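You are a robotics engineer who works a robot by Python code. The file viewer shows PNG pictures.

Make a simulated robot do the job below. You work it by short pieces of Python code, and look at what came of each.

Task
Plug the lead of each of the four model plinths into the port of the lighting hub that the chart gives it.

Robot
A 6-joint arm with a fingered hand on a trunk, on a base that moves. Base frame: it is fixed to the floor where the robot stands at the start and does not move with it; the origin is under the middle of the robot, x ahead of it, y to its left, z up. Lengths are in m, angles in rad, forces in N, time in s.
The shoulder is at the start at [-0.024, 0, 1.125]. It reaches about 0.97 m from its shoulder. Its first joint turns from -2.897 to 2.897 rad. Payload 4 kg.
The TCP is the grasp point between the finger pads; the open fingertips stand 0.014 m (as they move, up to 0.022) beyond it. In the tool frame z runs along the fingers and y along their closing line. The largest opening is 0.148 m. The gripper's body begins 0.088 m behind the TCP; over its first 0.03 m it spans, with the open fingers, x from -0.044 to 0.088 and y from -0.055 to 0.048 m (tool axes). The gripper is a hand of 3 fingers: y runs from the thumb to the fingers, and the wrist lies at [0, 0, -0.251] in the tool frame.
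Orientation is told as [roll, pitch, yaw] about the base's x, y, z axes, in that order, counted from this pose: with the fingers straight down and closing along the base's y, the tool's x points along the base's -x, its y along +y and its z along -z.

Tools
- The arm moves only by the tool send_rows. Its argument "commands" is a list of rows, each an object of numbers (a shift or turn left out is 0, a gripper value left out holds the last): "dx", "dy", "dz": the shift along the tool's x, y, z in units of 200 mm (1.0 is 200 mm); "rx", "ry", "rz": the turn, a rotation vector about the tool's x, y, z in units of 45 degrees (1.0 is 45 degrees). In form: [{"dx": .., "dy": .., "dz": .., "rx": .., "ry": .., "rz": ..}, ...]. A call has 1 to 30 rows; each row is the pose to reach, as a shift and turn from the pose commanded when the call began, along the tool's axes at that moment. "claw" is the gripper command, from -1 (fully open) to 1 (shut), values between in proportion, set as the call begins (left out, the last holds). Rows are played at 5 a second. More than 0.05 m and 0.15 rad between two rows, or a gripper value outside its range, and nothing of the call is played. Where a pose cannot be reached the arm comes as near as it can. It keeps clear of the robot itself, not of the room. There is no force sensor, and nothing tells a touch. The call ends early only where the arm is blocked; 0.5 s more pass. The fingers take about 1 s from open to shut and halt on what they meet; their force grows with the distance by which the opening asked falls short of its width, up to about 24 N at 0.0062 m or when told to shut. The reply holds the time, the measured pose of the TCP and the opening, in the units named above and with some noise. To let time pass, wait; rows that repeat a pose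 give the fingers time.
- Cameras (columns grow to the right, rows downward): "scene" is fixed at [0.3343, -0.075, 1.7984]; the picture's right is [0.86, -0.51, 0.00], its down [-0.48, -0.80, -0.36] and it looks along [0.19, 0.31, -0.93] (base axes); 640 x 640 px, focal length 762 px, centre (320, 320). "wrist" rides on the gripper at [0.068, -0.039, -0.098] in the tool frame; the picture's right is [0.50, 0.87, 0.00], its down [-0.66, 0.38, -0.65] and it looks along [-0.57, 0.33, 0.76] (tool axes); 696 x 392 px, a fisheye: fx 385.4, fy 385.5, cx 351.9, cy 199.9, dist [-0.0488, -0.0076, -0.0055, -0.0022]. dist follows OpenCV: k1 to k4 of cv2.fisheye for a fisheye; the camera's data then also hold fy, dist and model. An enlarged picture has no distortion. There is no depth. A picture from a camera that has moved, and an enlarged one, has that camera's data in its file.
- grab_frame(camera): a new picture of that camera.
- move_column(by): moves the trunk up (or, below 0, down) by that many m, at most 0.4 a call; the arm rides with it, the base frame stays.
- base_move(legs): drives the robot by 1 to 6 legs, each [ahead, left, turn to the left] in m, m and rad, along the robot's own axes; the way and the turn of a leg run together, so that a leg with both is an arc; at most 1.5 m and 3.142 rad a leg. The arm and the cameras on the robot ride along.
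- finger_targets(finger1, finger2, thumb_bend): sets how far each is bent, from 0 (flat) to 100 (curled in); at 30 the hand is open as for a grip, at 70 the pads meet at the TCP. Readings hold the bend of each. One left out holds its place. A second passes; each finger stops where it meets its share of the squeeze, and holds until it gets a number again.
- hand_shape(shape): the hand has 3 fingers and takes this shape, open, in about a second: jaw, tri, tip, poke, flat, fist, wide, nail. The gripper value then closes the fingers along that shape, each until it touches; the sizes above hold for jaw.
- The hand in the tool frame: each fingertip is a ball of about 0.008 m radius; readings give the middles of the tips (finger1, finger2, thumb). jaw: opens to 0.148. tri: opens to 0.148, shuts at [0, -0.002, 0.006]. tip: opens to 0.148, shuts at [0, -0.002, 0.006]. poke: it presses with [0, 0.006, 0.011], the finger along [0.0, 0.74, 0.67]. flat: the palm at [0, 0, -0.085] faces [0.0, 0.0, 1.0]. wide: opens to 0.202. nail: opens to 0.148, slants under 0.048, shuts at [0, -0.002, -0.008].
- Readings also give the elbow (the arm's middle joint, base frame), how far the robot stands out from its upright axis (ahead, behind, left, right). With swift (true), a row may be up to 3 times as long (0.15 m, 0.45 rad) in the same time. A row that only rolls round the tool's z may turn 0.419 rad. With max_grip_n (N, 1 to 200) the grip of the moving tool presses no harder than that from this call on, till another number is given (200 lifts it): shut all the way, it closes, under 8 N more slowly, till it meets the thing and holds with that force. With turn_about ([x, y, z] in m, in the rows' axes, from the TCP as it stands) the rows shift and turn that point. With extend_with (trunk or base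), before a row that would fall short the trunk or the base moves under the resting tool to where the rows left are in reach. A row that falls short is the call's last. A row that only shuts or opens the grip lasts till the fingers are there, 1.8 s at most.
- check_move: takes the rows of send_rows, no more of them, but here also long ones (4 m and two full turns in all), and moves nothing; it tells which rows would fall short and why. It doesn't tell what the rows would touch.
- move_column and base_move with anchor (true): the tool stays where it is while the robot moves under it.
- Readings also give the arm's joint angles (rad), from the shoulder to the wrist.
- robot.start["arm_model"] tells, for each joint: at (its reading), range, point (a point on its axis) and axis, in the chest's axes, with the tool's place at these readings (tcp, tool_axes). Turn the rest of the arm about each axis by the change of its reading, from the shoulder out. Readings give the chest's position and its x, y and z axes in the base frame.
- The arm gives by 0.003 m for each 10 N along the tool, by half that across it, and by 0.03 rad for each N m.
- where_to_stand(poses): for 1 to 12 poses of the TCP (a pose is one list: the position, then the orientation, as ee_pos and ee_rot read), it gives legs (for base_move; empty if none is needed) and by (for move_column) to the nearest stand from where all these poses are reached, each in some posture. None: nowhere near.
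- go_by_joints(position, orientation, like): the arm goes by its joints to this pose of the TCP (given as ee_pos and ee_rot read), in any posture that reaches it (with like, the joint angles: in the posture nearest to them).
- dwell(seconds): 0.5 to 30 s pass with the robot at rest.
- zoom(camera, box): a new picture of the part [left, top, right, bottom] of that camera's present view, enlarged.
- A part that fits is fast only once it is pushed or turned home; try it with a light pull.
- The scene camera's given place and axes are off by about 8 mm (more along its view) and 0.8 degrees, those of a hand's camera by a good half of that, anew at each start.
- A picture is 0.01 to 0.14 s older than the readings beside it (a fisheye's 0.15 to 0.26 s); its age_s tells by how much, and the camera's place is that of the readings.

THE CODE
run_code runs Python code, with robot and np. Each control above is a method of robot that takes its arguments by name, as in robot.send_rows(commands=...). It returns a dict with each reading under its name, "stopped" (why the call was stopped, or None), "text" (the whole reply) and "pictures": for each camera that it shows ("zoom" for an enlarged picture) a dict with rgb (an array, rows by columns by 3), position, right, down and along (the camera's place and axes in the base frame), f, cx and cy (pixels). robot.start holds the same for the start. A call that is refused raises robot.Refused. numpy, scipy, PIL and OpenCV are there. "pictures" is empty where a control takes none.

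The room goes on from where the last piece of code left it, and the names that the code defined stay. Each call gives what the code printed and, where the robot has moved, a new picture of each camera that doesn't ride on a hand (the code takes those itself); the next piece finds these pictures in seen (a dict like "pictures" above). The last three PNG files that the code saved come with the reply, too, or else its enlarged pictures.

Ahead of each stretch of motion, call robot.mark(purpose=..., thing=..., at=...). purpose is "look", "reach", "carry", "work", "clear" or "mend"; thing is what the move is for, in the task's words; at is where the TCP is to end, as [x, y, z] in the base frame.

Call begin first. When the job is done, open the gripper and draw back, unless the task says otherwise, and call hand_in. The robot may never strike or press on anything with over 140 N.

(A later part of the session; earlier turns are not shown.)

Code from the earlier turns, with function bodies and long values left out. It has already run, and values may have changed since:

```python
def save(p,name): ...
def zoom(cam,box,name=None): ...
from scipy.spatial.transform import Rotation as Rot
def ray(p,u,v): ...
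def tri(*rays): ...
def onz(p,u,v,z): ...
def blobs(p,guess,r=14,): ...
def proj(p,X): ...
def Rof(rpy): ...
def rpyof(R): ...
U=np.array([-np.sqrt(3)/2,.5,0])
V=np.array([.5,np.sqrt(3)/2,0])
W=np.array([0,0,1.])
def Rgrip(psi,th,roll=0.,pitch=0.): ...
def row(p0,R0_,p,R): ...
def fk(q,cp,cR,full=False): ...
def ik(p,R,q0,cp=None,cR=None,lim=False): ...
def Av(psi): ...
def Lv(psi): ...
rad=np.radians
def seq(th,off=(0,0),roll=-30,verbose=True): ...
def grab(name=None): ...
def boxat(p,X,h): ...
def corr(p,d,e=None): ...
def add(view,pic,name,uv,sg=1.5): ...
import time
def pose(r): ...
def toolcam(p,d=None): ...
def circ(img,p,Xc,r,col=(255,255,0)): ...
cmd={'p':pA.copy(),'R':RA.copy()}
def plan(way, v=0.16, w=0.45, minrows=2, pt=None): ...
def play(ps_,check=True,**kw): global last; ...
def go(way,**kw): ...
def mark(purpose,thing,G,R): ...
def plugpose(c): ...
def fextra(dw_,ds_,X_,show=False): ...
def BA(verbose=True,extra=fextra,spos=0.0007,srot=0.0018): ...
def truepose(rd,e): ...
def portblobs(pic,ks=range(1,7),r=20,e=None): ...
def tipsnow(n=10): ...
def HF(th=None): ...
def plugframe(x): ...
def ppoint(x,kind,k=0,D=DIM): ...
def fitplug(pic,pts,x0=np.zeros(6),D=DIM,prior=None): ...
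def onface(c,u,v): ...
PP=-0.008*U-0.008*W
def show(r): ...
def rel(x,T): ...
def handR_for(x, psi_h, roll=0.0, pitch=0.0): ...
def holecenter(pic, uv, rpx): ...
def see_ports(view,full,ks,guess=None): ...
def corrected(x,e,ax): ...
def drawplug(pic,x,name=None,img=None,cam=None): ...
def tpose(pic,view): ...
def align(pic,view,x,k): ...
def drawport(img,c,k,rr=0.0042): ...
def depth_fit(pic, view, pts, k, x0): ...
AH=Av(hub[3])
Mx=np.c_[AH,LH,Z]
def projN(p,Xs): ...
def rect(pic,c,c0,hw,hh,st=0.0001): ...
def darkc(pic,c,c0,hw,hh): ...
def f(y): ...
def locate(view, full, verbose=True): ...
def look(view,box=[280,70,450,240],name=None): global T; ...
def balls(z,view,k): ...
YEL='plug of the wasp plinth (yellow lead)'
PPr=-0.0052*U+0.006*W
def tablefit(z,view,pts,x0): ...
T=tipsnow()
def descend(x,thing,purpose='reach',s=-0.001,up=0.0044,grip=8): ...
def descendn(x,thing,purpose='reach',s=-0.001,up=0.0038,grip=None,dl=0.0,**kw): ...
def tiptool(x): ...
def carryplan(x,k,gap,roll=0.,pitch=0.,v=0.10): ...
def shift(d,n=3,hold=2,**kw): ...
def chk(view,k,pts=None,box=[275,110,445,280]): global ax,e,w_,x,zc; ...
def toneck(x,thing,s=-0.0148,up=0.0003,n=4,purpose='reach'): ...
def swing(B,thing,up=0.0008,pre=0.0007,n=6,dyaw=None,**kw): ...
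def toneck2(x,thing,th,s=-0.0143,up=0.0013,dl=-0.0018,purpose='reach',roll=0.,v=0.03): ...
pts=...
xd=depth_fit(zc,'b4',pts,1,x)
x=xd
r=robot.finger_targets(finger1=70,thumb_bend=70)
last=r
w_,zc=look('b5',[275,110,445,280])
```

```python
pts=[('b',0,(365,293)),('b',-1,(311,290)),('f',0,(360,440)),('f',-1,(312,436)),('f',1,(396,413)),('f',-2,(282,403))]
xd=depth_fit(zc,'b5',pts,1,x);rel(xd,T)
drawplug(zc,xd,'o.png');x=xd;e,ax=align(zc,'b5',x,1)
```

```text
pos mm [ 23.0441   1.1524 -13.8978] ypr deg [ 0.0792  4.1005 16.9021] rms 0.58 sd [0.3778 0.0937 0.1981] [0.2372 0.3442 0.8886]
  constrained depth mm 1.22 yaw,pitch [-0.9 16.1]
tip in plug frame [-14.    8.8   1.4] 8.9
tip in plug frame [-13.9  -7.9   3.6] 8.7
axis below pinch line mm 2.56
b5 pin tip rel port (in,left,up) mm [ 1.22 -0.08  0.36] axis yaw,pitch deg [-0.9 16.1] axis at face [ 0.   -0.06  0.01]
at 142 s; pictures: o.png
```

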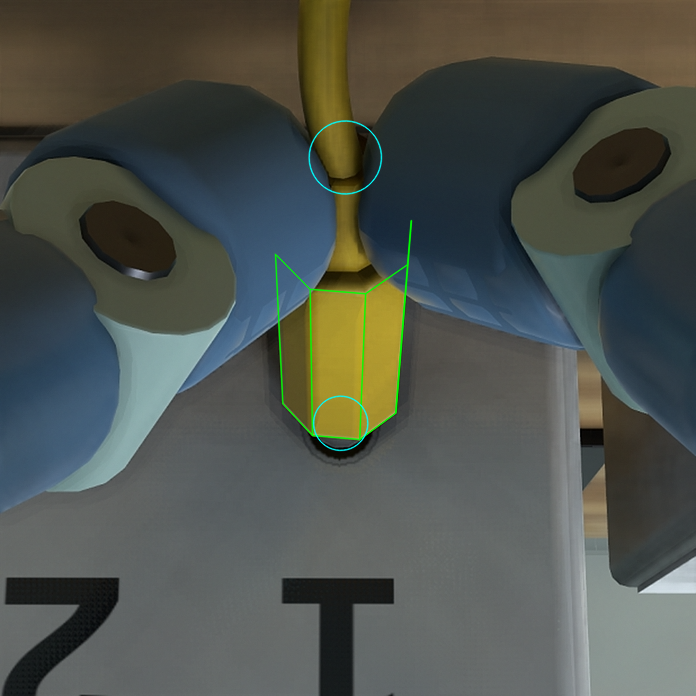

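```python
def rigidswing(x,ax,thing,frac=1.0,pre=0.0006,n=7,roll=0.,dry=False,**kw):
    o,Rp=plugframe(x);pv=o+Rp[:,0]*0.023;p0=cmd['p']+cmd['R']@pv
    a=Mx@ax;c=np.cross(a,AH);rv=c/np.linalg.norm(c)*np.arcsin(np.linalg.norm(c))*frac
    out=[]
    for i in range(n):
        f=(1-np.cos(np.pi*(i+1)/n))/2
        R=Rot.from_rotvec(AH*roll*f).as_matrix()@Rot.from_rotvec(rv*f).as_matrix()@cmd['R'];out.append((p0+AH*pre*min(1,2*f)-R@pv,R))
    if dry:
        ex=out+[(out[-1][0]+AH*0.013,out[-1][1])]
        return robot.check_move(commands=[row(cmd['p'],cmd['R'],p,R) for p,R in ex])['text']
    robot.mark(purpose='work',thing=thing,at=[float(v) for v in out[-1][0]])
    r=play(out+[out[-1]]*2,**kw);show(r);time.sleep(0.3)
for ro in (0,2,4,6): print(ro,rigidswing(x,ax,YEL,roll=rad(ro),dry=True)[:200])
```

```text
0 every row is in reach
fingertips at the last pose, as now bent (base frame): [[0.503, 0.331, 0.835], [0.562, 0.419, 0.892], [0.518, 0.323, 0.837]]
2 every row is in reach
fingertips at the last pose, as now bent (base frame): [[0.503, 0.331, 0.835], [0.564, 0.418, 0.892], [0.518, 0.323, 0.837]]
4 every row is in reach
fingertips at the last pose, as now bent (base frame): [[0.503, 0.331, 0.836], [0.566, 0.417, 0.892], [0.518, 0.323, 0.837]]
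6 every row is in reach
fingertips at the last pose, as now bent (base frame): [[0.503, 0.331, 0.836], [0.567, 0.416, 0.892], [0.518, 0.323, 0.836]]
at 142 s; pictures: scene
```

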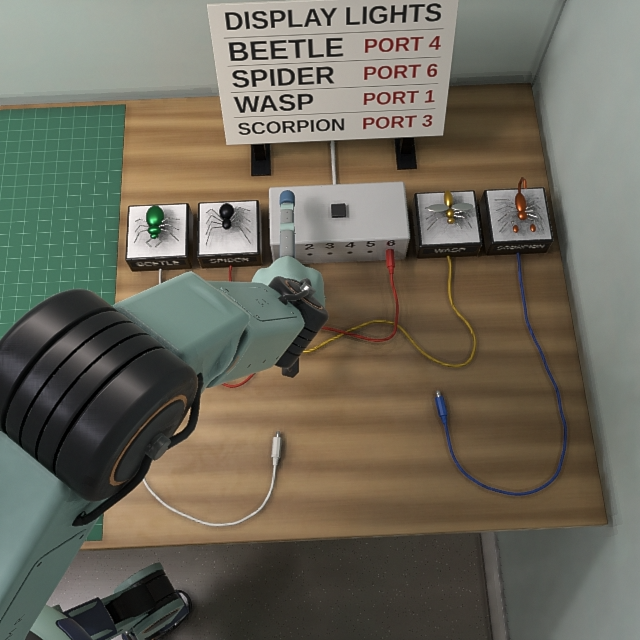

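```python
rigidswing(x,ax,YEL,roll=rad(3),n=10)
w_,zc=look('b6',[275,110,445,280]);B=balls(zc,'b6',1);print((T@np.c_[U,V,W]*1e3).round(1))
drawplug(zc,x,'o.png');e,ax=align(zc,'b6',x,1)
```

```text
rows 12 stopped None t 144.8 | meas-cmd mm [-1.309  -0.9731  0.7626] mrad [ 0.5867 -4.1785  0.022 ]
  pinch [0.5014 0.3063 0.8499] q [-0.447, 0.771, 0.0, 1.585, -2.772, -0.463, 1.148] tips [[0.0071, 0.0046, 0.0064], [-0.0978, 0.0561, -0.0138], [-0.001, -0.0059, 0.0048]] [69.0, 0.0, 70.0] chest [-0.055, 0.0005, 1.1299]
t 144.8 meas-cmd [-1.309  -0.9731  0.7626] [ 0.5867 -4.1785  0.022 ] bend [69.0, 0.0, 70.0] width 0.0001
[[-3.8, 7.5, 6.4], [-2.1, -5.6, 4.8]]
true-cmd [-1.47  0.26  0.52] balls rel port [[-37.2, 6.1, 2.5], [-37.6, -7.0, 4.9]] mid [-37.4   -0.45   3.73]
[[ -3.6   8.    6.9]
 [112.9  -0.3 -14.1]
 [ -3.   -5.    4. ]]
b6 pin tip rel port (in,left,up) mm [ 1.7  -0.87 -0.31] axis yaw,pitch deg [-0.3  0.2] axis at face [ 0.   -0.86 -0.32]
at 145 s; pictures: scene, zb6.png, o.png
```

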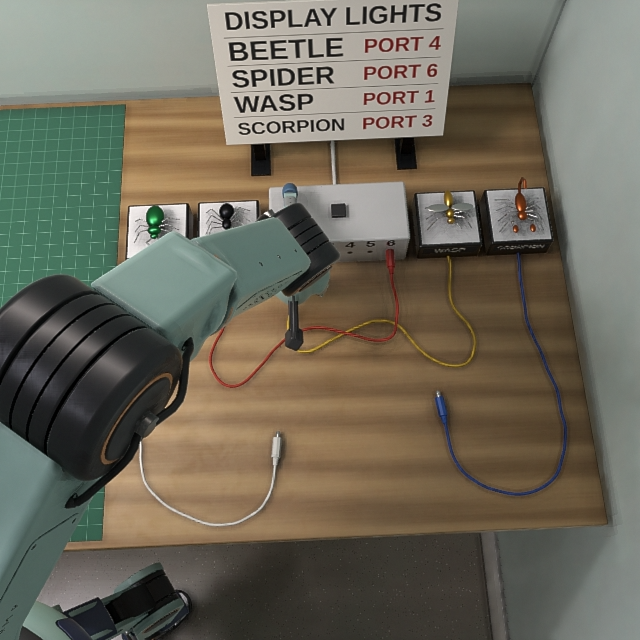

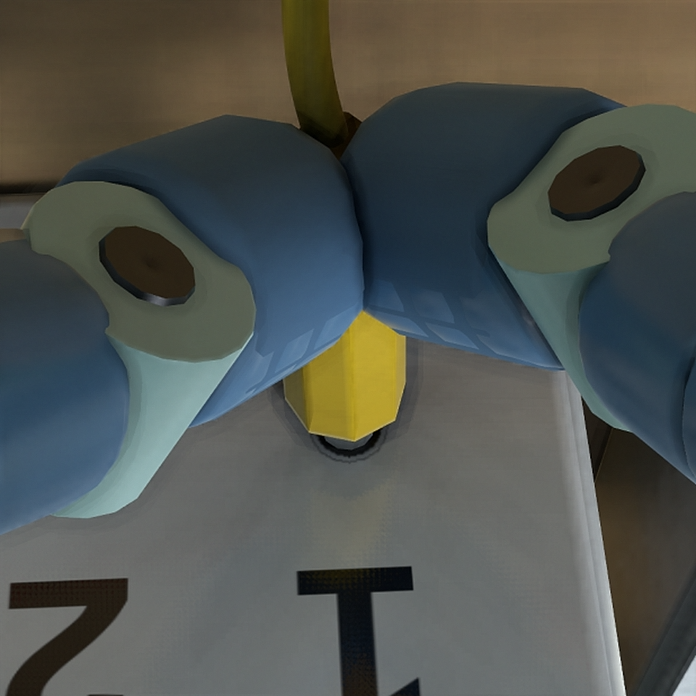

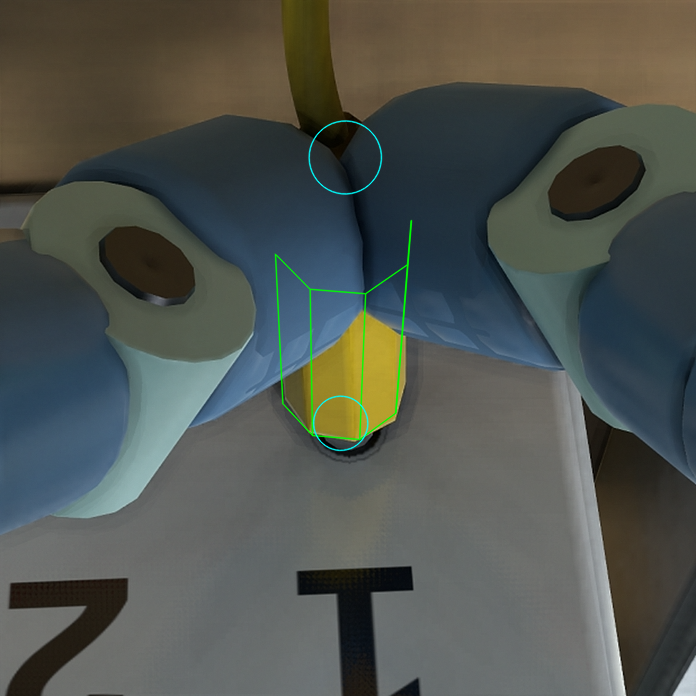

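```python
robot.mark(purpose='mend',thing=YEL,at=[float(v) for v in cmd['p']])
r=robot.finger_targets(finger1=65.8,thumb_bend=66);last=r;show(r);time.sleep(0.5)
w_,zc=look('b7',[275,90,455,270]);B=balls(zc,'b7',1);print((T@np.c_[U,V,W]*1e3).round(1))
```

```text
t 145.9 meas-cmd [-0.609  -0.9731  0.7626] [ 1.5728 -5.9167 -1.9796] bend [65.0, 0.0, 66.0] width 0.0135
[[-8.6, 15.8, 6.9], [-8.0, -13.7, 6.7]]
true-cmd [-0.3   0.16  0.31] balls rel port [[-40.9, 13.6, 2.1], [-40.7, -15.5, 0.9]] mid [-40.81  -0.96   1.51]
[[ -8.5  15.6   5.9]
 [112.9  -0.3 -14.1]
 [ -8.  -13.5   5.9]]
at 146 s; pictures: scene, zb7.png
```

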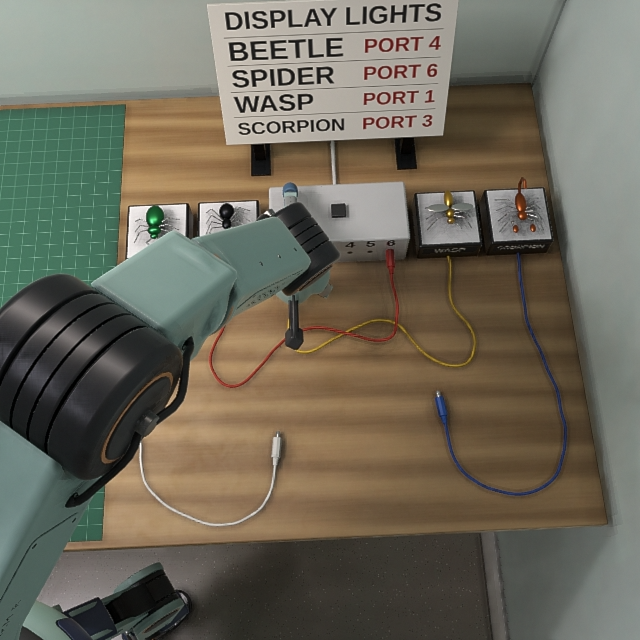

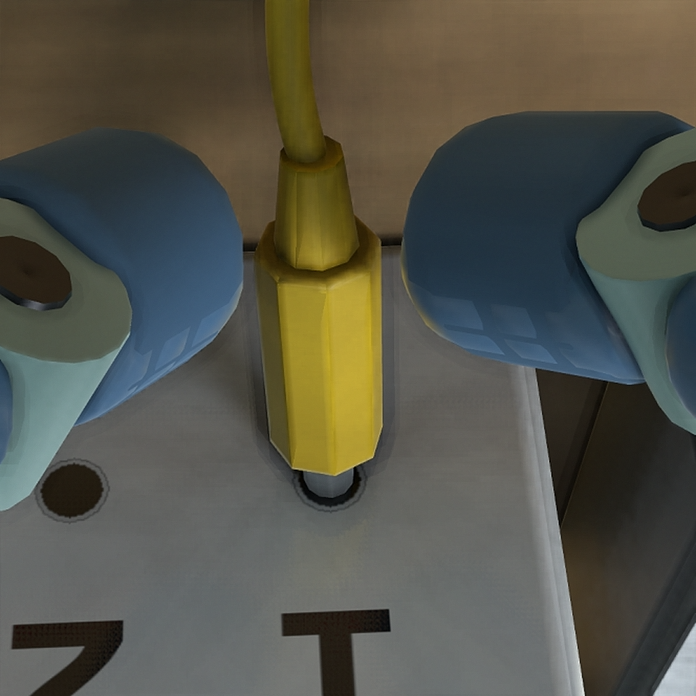

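```python
pts=[('b',0,(329,287)),('b',-1,(277,281)),('b',-2,(255,252)),('b',1,(372,268)),('b',2,(381,239)),('f',0,(335,474)),('f',-1,(292,468)),('f',1,(374,456)),('f',-2,(270,439)),('f',2,(383,427))]
x=fitplug(zc,pts,np.array([0.02,0.0,-0.02,0,0.3,0.15]));e,ax=align(zc,'b7',x,1)
xd=depth_fit(zc,'b7',pts,1,x);rel(xd,T)
drawplug(zc,xd,'o.png');x=xd
```

```text
pos mm [ 22.8491   1.0978 -18.5965] ypr deg [ 2.5023 16.8221  8.2676] rms 0.91 sd [0.9474 0.0585 0.5529] [0.2181 0.5214 0.6601]
b7 pin tip rel port (in,left,up) mm [ 1.7  -0.13  0.49] axis yaw,pitch deg [ 1.4 13. ] axis at face [ 0.   -0.17  0.1 ]
pos mm [ 22.9877   1.1159 -18.6787] ypr deg [ 2.6013 16.8743  8.1252] rms 0.92 sd [0.2842 0.0536 0.1612] [0.1927 0.3774 0.6442]
  constrained depth mm 1.82 yaw,pitch [ 1.5 13.1]
tip in plug frame [-15.2  15.3  10.5] 18.5
tip in plug frame [-16.  -13.8  10.9] 17.6
axis below pinch line mm 10.69
at 146 s; pictures: o.png
```

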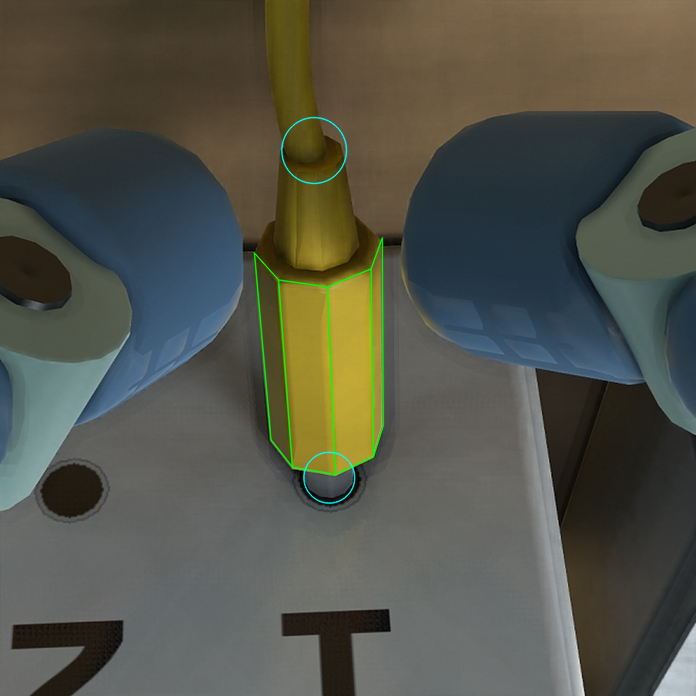

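```python
toneck2(x,YEL,rad(31.5),s=-0.0146,up=0.0008,dl=-0.0013,purpose='mend',roll=rad(3))
w_,zc=look('b8',[275,110,445,280]);B=balls(zc,'b8',1);print((T@np.c_[U,V,W]*1e3).round(1))
def carryfit(xold,picold,viewold,pic,view):
    # the resting plug's pose in the hand's frame at a new view
    p,R=tpose(picold,viewold);o,Rp=plugframe(xold);p2,R2=tpose(pic,view)
    o2=R2.T@(p+R@o-p2);Rp2=HF().T@R2.T@R@Rp;a=Rot.from_matrix(Rp2).as_euler('ZYX')
    return np.r_[HF().T@(o2-PP),a[0],-a[1],-a[2]]
```

```text
move [  0.2746  -0.3418 -10.2938]
rows 9 stopped None t 147.8 | meas-cmd mm [-0.6009 -0.2667  0.1321] mrad [-1.9518  3.2031 -0.063 ]
  pinch [0.5015 0.3046 0.8371] q [-0.375, 0.773, 0.0, 1.726, -1.913, -0.37, 0.23] tips [[0.0154, 0.0094, 0.0069], [-0.0978, 0.0561, -0.0138], [0.0001, -0.0159, 0.0067]] [65.0, 0.0, 66.0] chest [-0.0548, 0.0006, 1.1299]
t 147.8 meas-cmd [-0.6009 -0.2667  0.1321] [-1.9518  3.2031 -0.063 ] bend [65.0, 0.0, 66.0] width 0.0135
[[-8.6, 15.8, 6.9], [-8.0, -13.7, 6.7]]
true-cmd [ 0.05  0.76 -0.26] balls rel port [[-40.5, 13.8, -9.3], [-39.4, -15.3, -10.7]] mid [-39.95  -0.75  -9.97]
[[ -8.5  15.6   5.8]
 [112.9  -0.2 -14.1]
 [ -8.  -13.6   6. ]]
at 148 s; pictures: scene, zb8.png
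```

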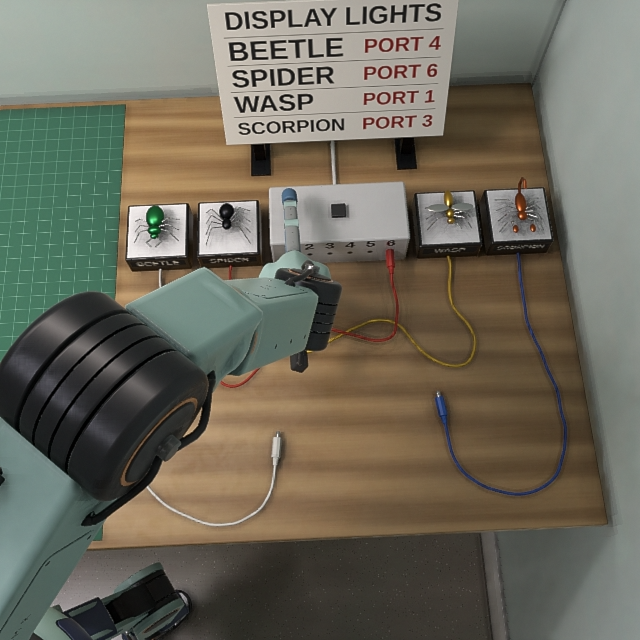

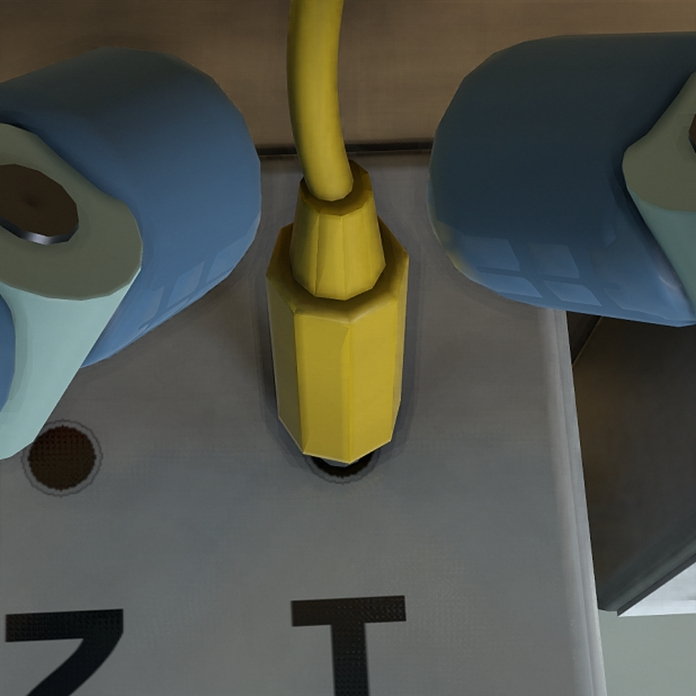

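```python
pts=[('b',0,(349,322)),('b',-1,(294,312)),('b',-2,(267,274)),('b',1,(397,296)),('b',2,(409,256)),('f',0,(348,464)),('f',-1,(303,455)),('f',1,(391,442)),('f',-2,(279,419)),('f',2,(401,406))]
x=fitplug(zc,pts,np.array([0.02,0.001,-0.012,0,0.05,0.15]));e,ax=align(zc,'b8',x,1)
xd=depth_fit(zc,'b8',pts,1,x);rel(xd,T)
for xx in (x,xd):
    o,Rp=plugframe(np.r_[xx[:5],0]);print('pinch in plug frame',((PPr-o)@Rp*1e3).round(2))
drawplug(zc,xd,'o.png');x=xd
```

```text
pos mm [ 23.8753   0.7926 -11.8236] ypr deg [0.9182 4.2764 8.1503] rms 1.15 sd [0.9289 0.0513 0.4872] [0.1945 0.3358 0.5282]
b8 pin tip rel port (in,left,up) mm [3.45 0.01 0.29] axis yaw,pitch deg [ 1.6 13.7] axis at face [ 0.   -0.08 -0.55]
pos mm [ 22.9353   0.7857 -11.3287] ypr deg [0.968  4.0655 8.0911] rms 1.17 sd [0.3389 0.0475 0.1727] [0.1742 0.2717 0.5126]
  constrained depth mm 2.46 yaw,pitch [ 1.7 13.5]
tip in plug frame [-18.   15.1  -0.4] 15.1
tip in plug frame [-18.  -14.1  -0.3] 14.1
axis below pinch line mm -0.37
pinch in plug frame [-16.01  -0.54   1.09]
pinch in plug frame [-15.11  -0.53   0.47]
at 148 s; pictures: o.png
```

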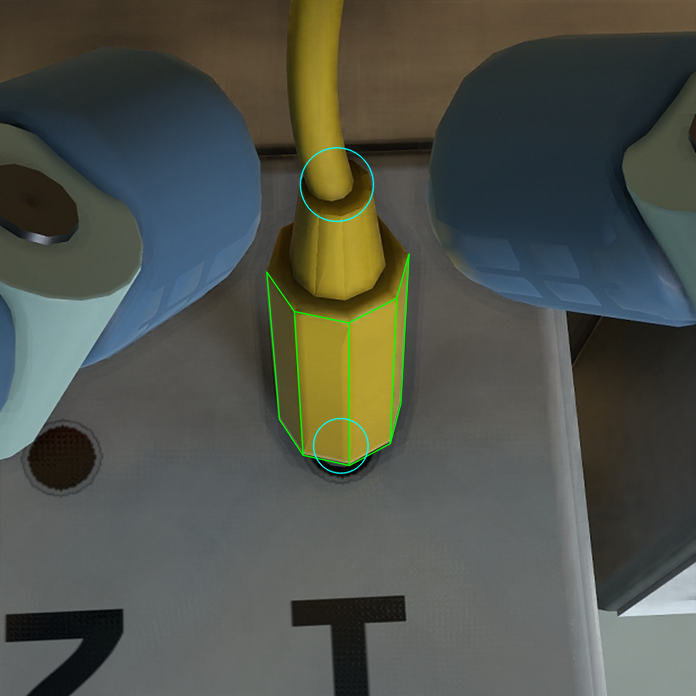

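```python
r=robot.finger_targets(finger1=69.5,thumb_bend=69.5);last=r;show(r)
r=robot.dwell(seconds=0.5);last=r;show(r)
w_,zc=look('b9',[275,110,445,280]);B=balls(zc,'b9',1);print((T@np.c_[U,V,W]*1e3).round(1))
```

```text
t 149.0 meas-cmd [-1.0009 -0.6667  0.2321] [-1.9518  3.2031 -0.063 ] bend [68.0, 0.0, 68.0] width 0.0033
[[-5.2, 10.0, 7.0], [-5.5, -8.1, 4.9]]
t 149.5 meas-cmd [-0.9009 -0.5667  0.2321] [-1.9518  3.2031 -0.063 ] bend [68.0, 0.0, 68.0] width 0.0034
[[-5.2, 10.0, 7.0], [-5.5, -8.1, 4.9]]
true-cmd [-0.26  0.34  0.16] balls rel port [[-37.0, 7.9, -8.2], [-37.8, -10.6, -7.6]] mid [-37.4   -1.35  -7.86]
[[ -4.8  10.    6.9]
 [112.9  -0.2 -14.1]
 [ -5.   -8.4   5. ]]
at 150 s; pictures: scene, zb9.png
```

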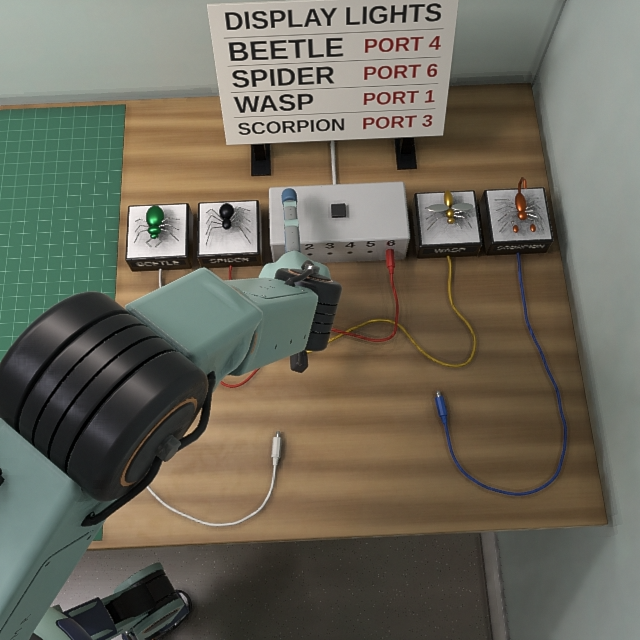

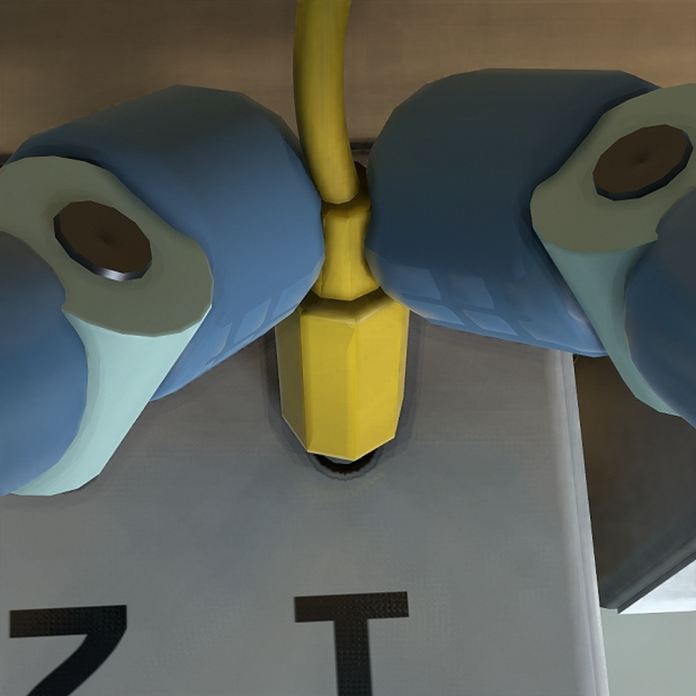

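```python
pts=[('b',0,(356,323)),('b',-1,(301,314)),('f',0,(352,462)),('f',-1,(307,454)),('f',1,(394,438)),('f',-2,(282,417)),('f',2,(404,402))]
xd=depth_fit(zc,'b9',pts,1,x);rel(xd,T)
drawplug(zc,xd,'o.png');x=xd;e,ax=align(zc,'b9',x,1)
print(rigidswing(x,ax,YEL,dry=True)[:200])
```

```text
pos mm [ 22.9588   1.1931 -11.4173] ypr deg [0.6138 3.2145 8.9162] rms 1.11 sd [0.3621 0.0784 0.1884] [0.2314 0.3093 0.7106]
  constrained depth mm 2.27 yaw,pitch [ 1.4 12.6]
tip in plug frame [-14.3   8.9  -0.4] 8.9
tip in plug frame [-15.4  -9.4   1.4] 9.5
axis below pinch line mm 0.47
b9 pin tip rel port (in,left,up) mm [ 2.27 -0.11  0.49] axis yaw,pitch deg [ 1.4 12.6] axis at face [ 0.   -0.16 -0.02]
every row is in reach
fingertips at the last pose, as now bent (base frame): [[0.503, 0.331, 0.835], [0.564, 0.416, 0.892], [0.518, 0.321, 0.835]]
at 150 s; pictures: scene, o.png
```

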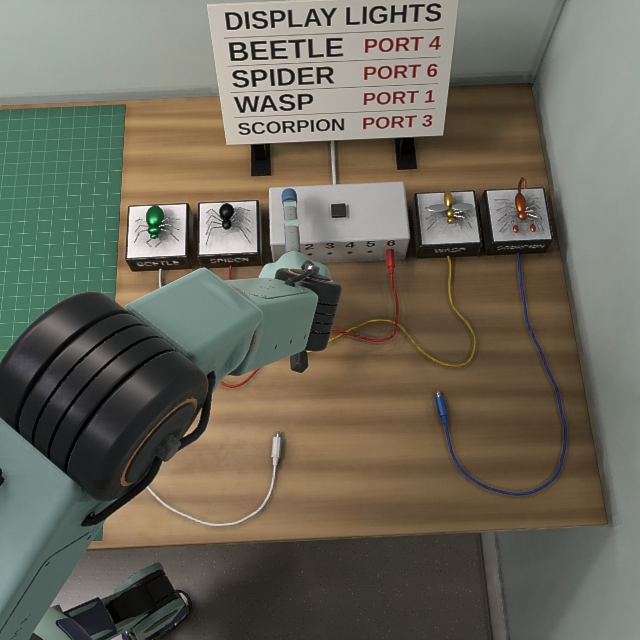

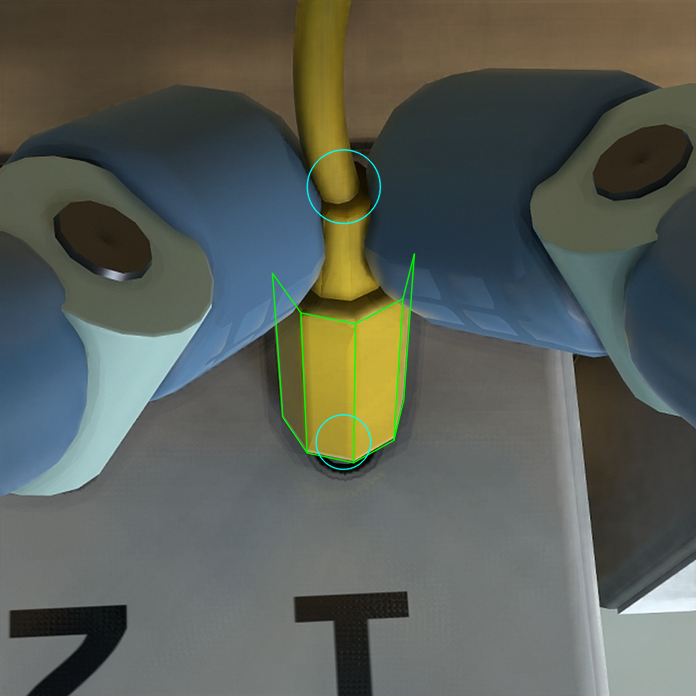

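```python
rigidswing(x,ax,YEL,n=9,pre=0.0012)
w_,zc=look('c1',[275,110,445,280]);B=balls(zc,'c1',1);print((T@np.c_[U,V,W]*1e3).round(1))
drawplug(zc,x,'o.png');e,ax=align(zc,'c1',x,1)
```

```text
rows 11 stopped None t 151.8 | meas-cmd mm [-1.0399 -0.996   1.1128] mrad [ 4.7333  0.8587 -2.0482]
  pinch [0.5014 0.3068 0.8481] q [-0.44, 0.777, 0.0, 1.592, -2.704, -0.45, 1.086] tips [[0.0093, 0.0063, 0.0069], [-0.0978, 0.0561, -0.0138], [0.0007, -0.0097, 0.0049]] [68.0, 0.0, 68.0] chest [-0.055, 0.0005, 1.1299]
t 151.8 meas-cmd [-1.0399 -0.996   1.1128] [ 4.7333  0.8587 -2.0482] bend [68.0, 0.0, 68.0] width 0.0036
[[-4.9, 10.1, 6.9], [-5.5, -8.1, 4.9]]
true-cmd [-0.67  0.84 -0.45] balls rel port [[-37.7, 9.7, -1.0], [-38.0, -9.2, 0.2]] mid [-37.87   0.28  -0.39]
[[ -5.7  10.4   7. ]
 [112.9  -0.3 -14.2]
 [ -5.1  -8.4   4.9]]
c1 pin tip rel port (in,left,up) mm [ 3.18  0.34 -0.34] axis yaw,pitch deg [-0.   0.5] axis at face [ 0.    0.34 -0.37]
at 152 s; pictures: scene, zc1.png, o.png
```

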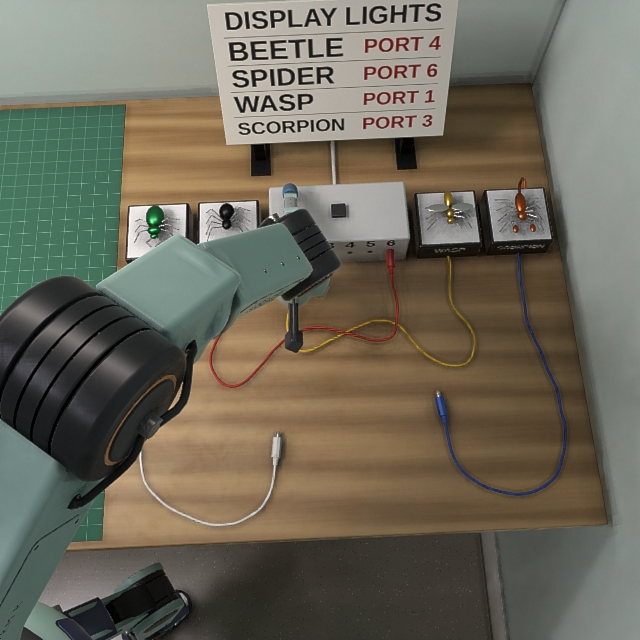

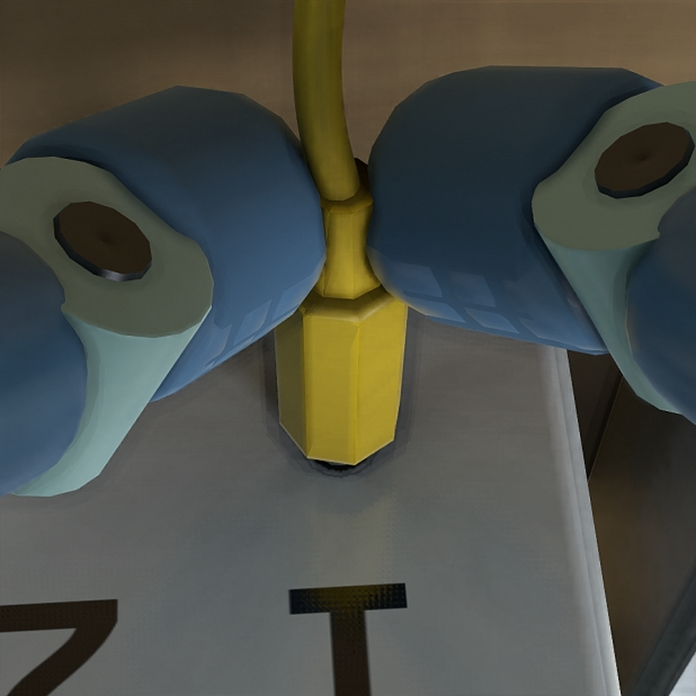

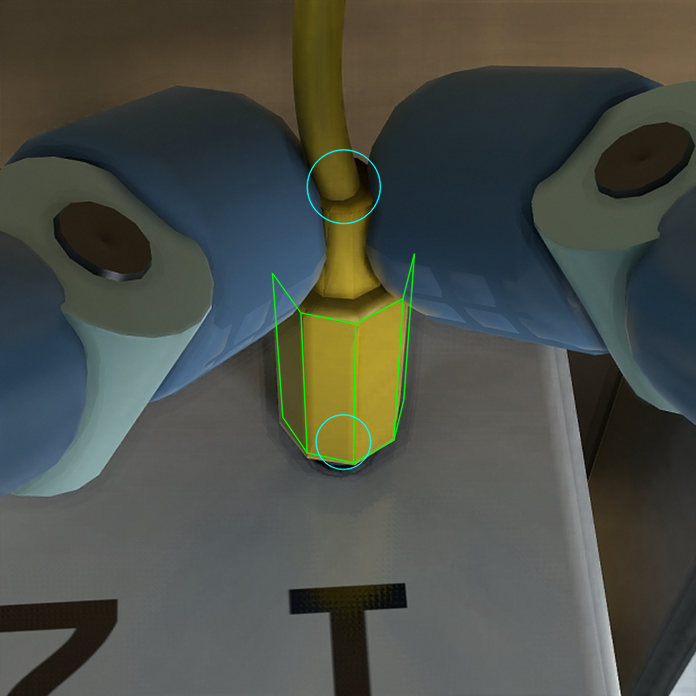

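```python
robot.mark(purpose='work',thing=YEL,at=[float(v) for v in cmd['p']+AH*0.011])
shift([6.0,-0.3,0.7],n=4)
w_,zc=look('c2',[275,110,445,280]);B=balls(zc,'c2',1);print((T@np.c_[U,V,W]*1e3).round(1))
```

```text
rows 6 stopped None t 153.1 | meas-cmd mm [-2.3143 -2.7571  0.7128] mrad [-2.1882  7.3006 -2.8188]
  pinch [0.5032 0.3103 0.8485] q [-0.447, 0.785, 0.0, 1.564, -2.744, -0.473, 1.134] tips [[0.0102, 0.0044, 0.0067], [-0.0978, 0.0561, -0.0138], [0.0007, -0.0097, 0.0049]] [68.0, 0.0, 68.0] chest [-0.055, -0.0007, 1.1289]
t 153.1 meas-cmd [-2.3143 -2.7571  0.7128] [-2.1882  7.3006 -2.8188] bend [68.0, 0.0, 68.0] width 0.0039
[[-6.6, 8.9, 6.7], [-5.5, -8.1, 4.9]]
true-cmd [-3.04  0.55  0.07] balls rel port [[-35.5, 8.9, -0.1], [-34.4, -9.8, 1.3]] mid [-34.95  -0.43   0.62]
[[ -7.1  10.1   6.9]
 [112.8  -0.2 -14.1]
 [ -5.1  -8.4   5. ]]
at 153 s; pictures: scene, zc2.png
```

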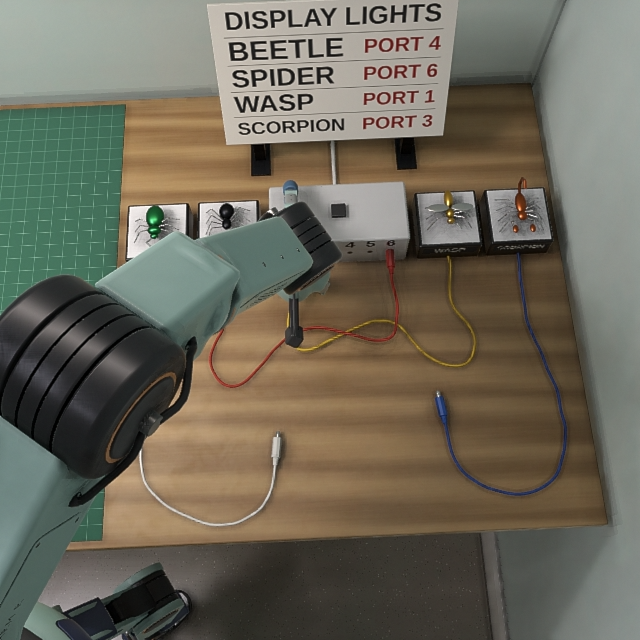

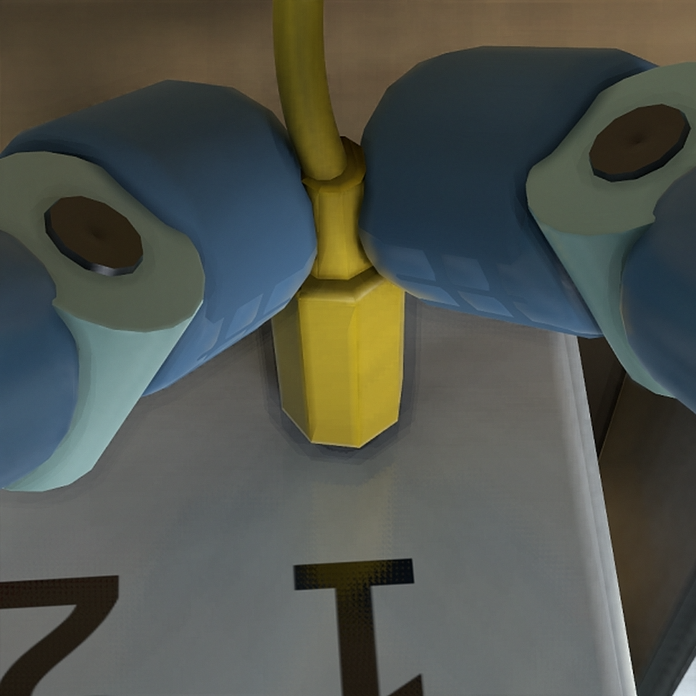

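```python
pts=[('b',0,(355,304)),('b',-1,(299,298)),('f',0,(358,447)),('f',-1,(311,442)),('f',1,(397,421)),('f',-2,(282,408))]
xd=depth_fit(zc,'c2',pts,1,x);rel(xd,T)
drawplug(zc,xd,'o.png');x=xd;e,ax=align(zc,'c2',x,1)
```

```text
pos mm [ 20.9288   0.7913 -11.9927] ypr deg [ 1.8374  3.1552 14.0006] rms 0.51 sd [0.3693 0.0902 0.1896] [0.2395 0.3258 0.8591]
  constrained depth mm 4.65 yaw,pitch [ 1.2 -0.1]
tip in plug frame [-14.2   9.8  -0.7] 9.8
tip in plug frame [-13.6  -8.8   1.8] 9.0
axis below pinch line mm 0.61
c2 pin tip rel port (in,left,up) mm [ 4.65 -0.03 -0.  ] axis yaw,pitch deg [ 1.2 -0.1] axis at face [ 0.   -0.14  0.  ]
at 153 s; pictures: o.png
```

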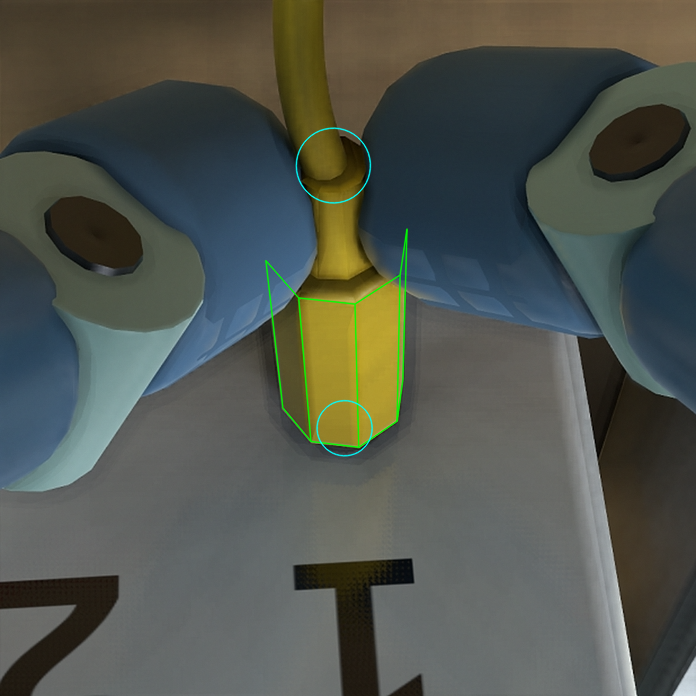

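```python
shift([5.0,0.8,-0.2],n=4)
w_,zc=look('c3',[275,110,445,280]);B=balls(zc,'c3',1);print((T@np.c_[U,V,W]*1e3).round(1))
```

```text
rows 6 stopped None t 154.8 | meas-cmd mm [-3.2486 -0.8498  0.2128] mrad [-1.7134  6.4241  1.1821]
  pinch [0.5039 0.317  0.8478] q [-0.454, 0.792, 0.0, 1.55, -2.751, -0.478, 1.147] tips [[0.0123, 0.0035, 0.0074], [-0.0978, 0.0561, -0.0138], [0.0003, -0.0132, 0.0071]] [67.0, 0.0, 68.0] chest [-0.0546, 0.0001, 1.1289]
t 154.8 meas-cmd [-3.2486 -0.8498  0.2128] [-1.7134  6.4241  1.1821] bend [67.0, 0.0, 68.0] width 0.007
[[-8.9, 9.2, 7.4], [-6.9, -11.3, 7.1]]
true-cmd [-1.86  1.43  0.45] balls rel port [[-31.5, 8.5, -0.8], [-30.2, -12.2, -0.5]] mid [-30.87  -1.82  -0.65]
[[ -9.4   8.    7. ]
 [112.8  -0.1 -14.1]
 [ -7.5 -12.7   6. ]]
at 155 s; pictures: scene, zc3.png
```

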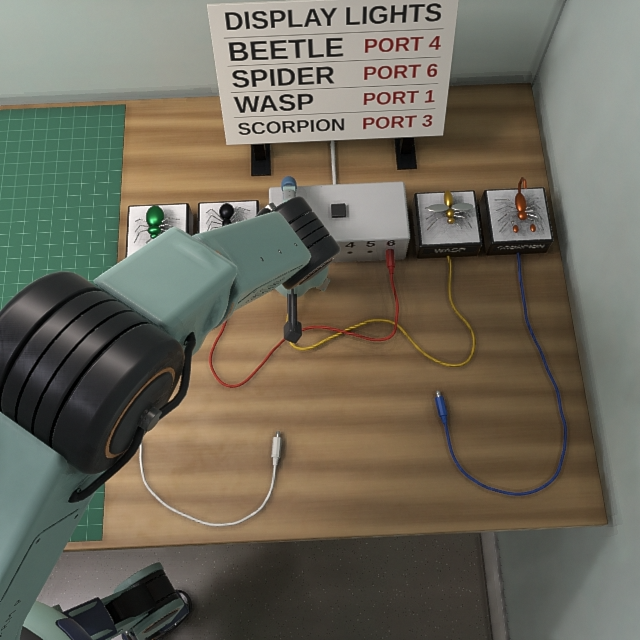

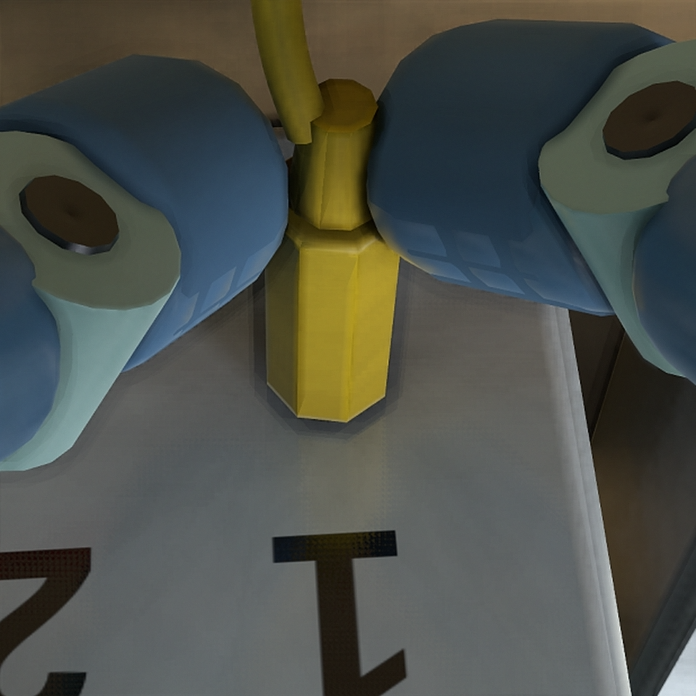

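```python
r=robot.dwell(seconds=0.5);last=r;show(r)
w_,zc=look('c4',[275,110,445,280]);B=balls(zc,'c4',1);print((T@np.c_[U,V,W]*1e3).round(1))
```

```text
t 155.5 meas-cmd [-1.9486 -1.1498 -0.0872] [-2.68    8.1723 -1.8196] bend [67.0, 0.0, 68.0] width 0.0056
[[-6.7, 10.0, 7.7], [-5.1, -9.9, 5.9]]
true-cmd [-3.1   1.55  0.09] balls rel port [[-31.3, 12.6, -1.6], [-29.8, -9.5, -1.1]] mid [-30.54   1.57  -1.36]
[[ -8.3  11.9   8. ]
 [112.8  -0.1 -14.1]
 [ -6.1 -10.1   7. ]]
at 156 s; pictures: scene, zc4.png
```

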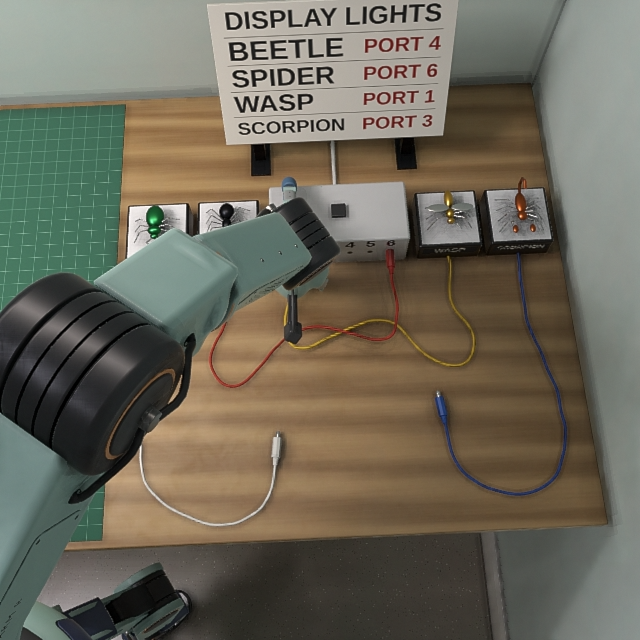

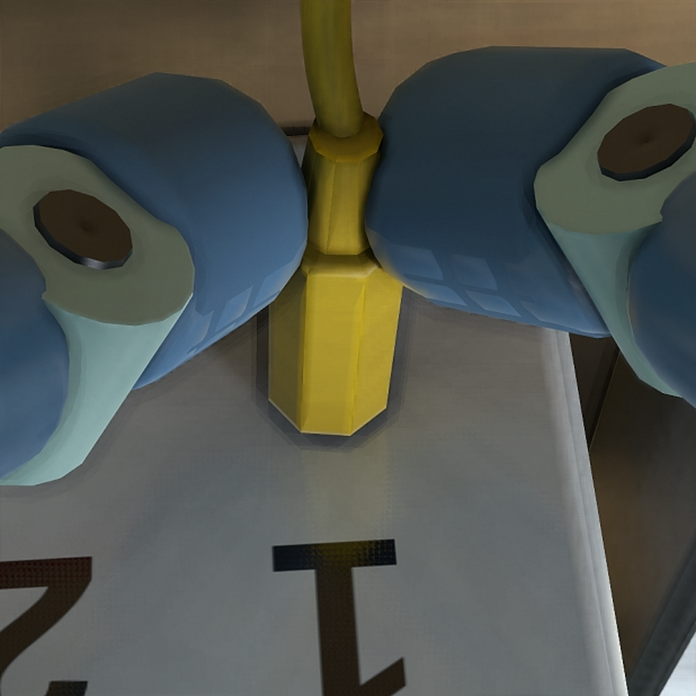

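```python
pts=[('b',0,(362,278)),('b',-1,(304,274)),('f',0,(350,435)),('f',-1,(301,432)),('f',1,(386,407)),('f',-2,(269,401))]
xd=depth_fit(zc,'c4',pts,1,x);rel(xd,T)
drawplug(zc,xd,'o.png');x=xd;e,ax=align(zc,'c4',x,1)
s=zoom('scene',[400,180,560,280],'s.png')
```

```text
pos mm [ 18.6552   0.2557 -12.5697] ypr deg [-1.3108  5.2196 19.5411] rms 0.33 sd [0.3267 0.0888 0.1717] [0.2406 0.3251 0.8596]
  constrained depth mm 7.28 yaw,pitch [-2.   1.9]
tip in plug frame [-13.4  11.4  -1.2] 11.4
tip in plug frame [-11.  -10.6   0.4] 10.6
axis below pinch line mm -0.34
c4 pin tip rel port (in,left,up) mm [ 7.28 -0.18  0.25] axis yaw,pitch deg [-2.   1.9] axis at face [0.   0.08 0.01]
at 156 s; pictures: o.png, s.png
```

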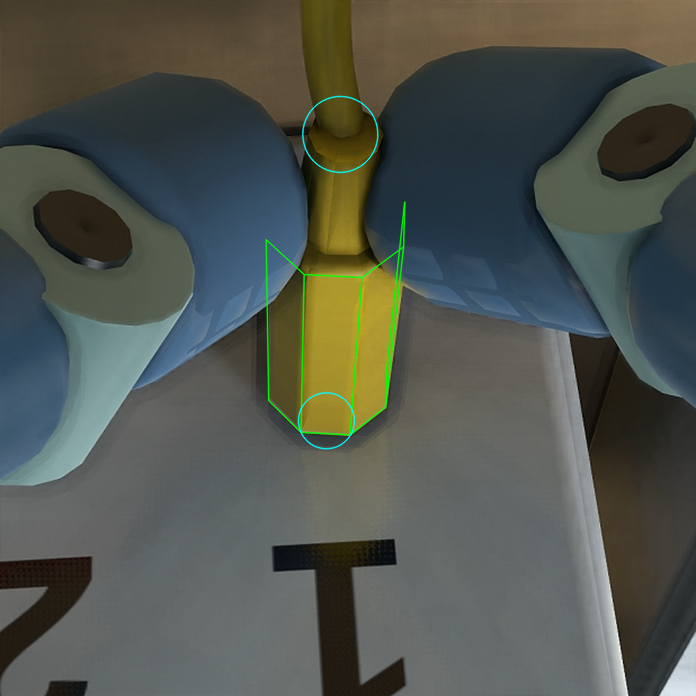

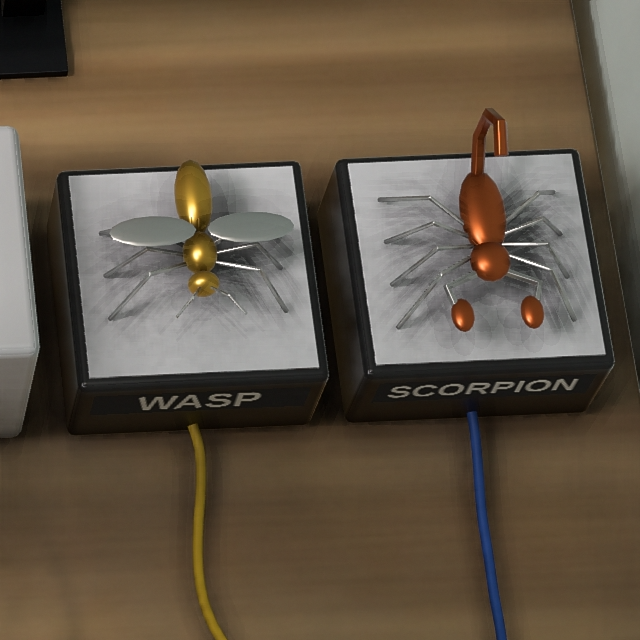

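```python
shift([2.6,-1.0,0.8],n=3)
w_,zc=look('c5',[275,110,445,280]);B=balls(zc,'c5',1);print((T@np.c_[U,V,W]*1e3).round(1))
```

```text
rows 5 stopped None t 156.9 | meas-cmd mm [-2.8496 -0.9789  0.5128] mrad [-3.8913  6.3481  0.6811]
  pinch [0.5064 0.3187 0.8489] q [-0.454, 0.796, 0.0, 1.541, -2.756, -0.485, 1.152] tips [[0.0115, 0.0063, 0.0067], [-0.0978, 0.0561, -0.0138], [-0.0005, -0.0111, 0.0059]] [67.0, 0.0, 68.0] chest [-0.0548, -0.0004, 1.1289]
t 156.9 meas-cmd [-2.8496 -0.9789  0.5128] [-3.8913  6.3481  0.6811] bend [67.0, 0.0, 68.0] width 0.0054
[[-6.8, 11.2, 6.7], [-5.1, -9.9, 5.9]]
true-cmd [-2.3   1.25  0.41] balls rel port [[-26.6, 10.3, 1.0], [-26.2, -9.9, 1.1]] mid [-26.42   0.19   1.06]
[[ -6.5  11.    6.9]
 [112.8  -0.2 -14.1]
 [ -5.6  -9.1   6. ]]
at 157 s; pictures: scene, zc5.png
```

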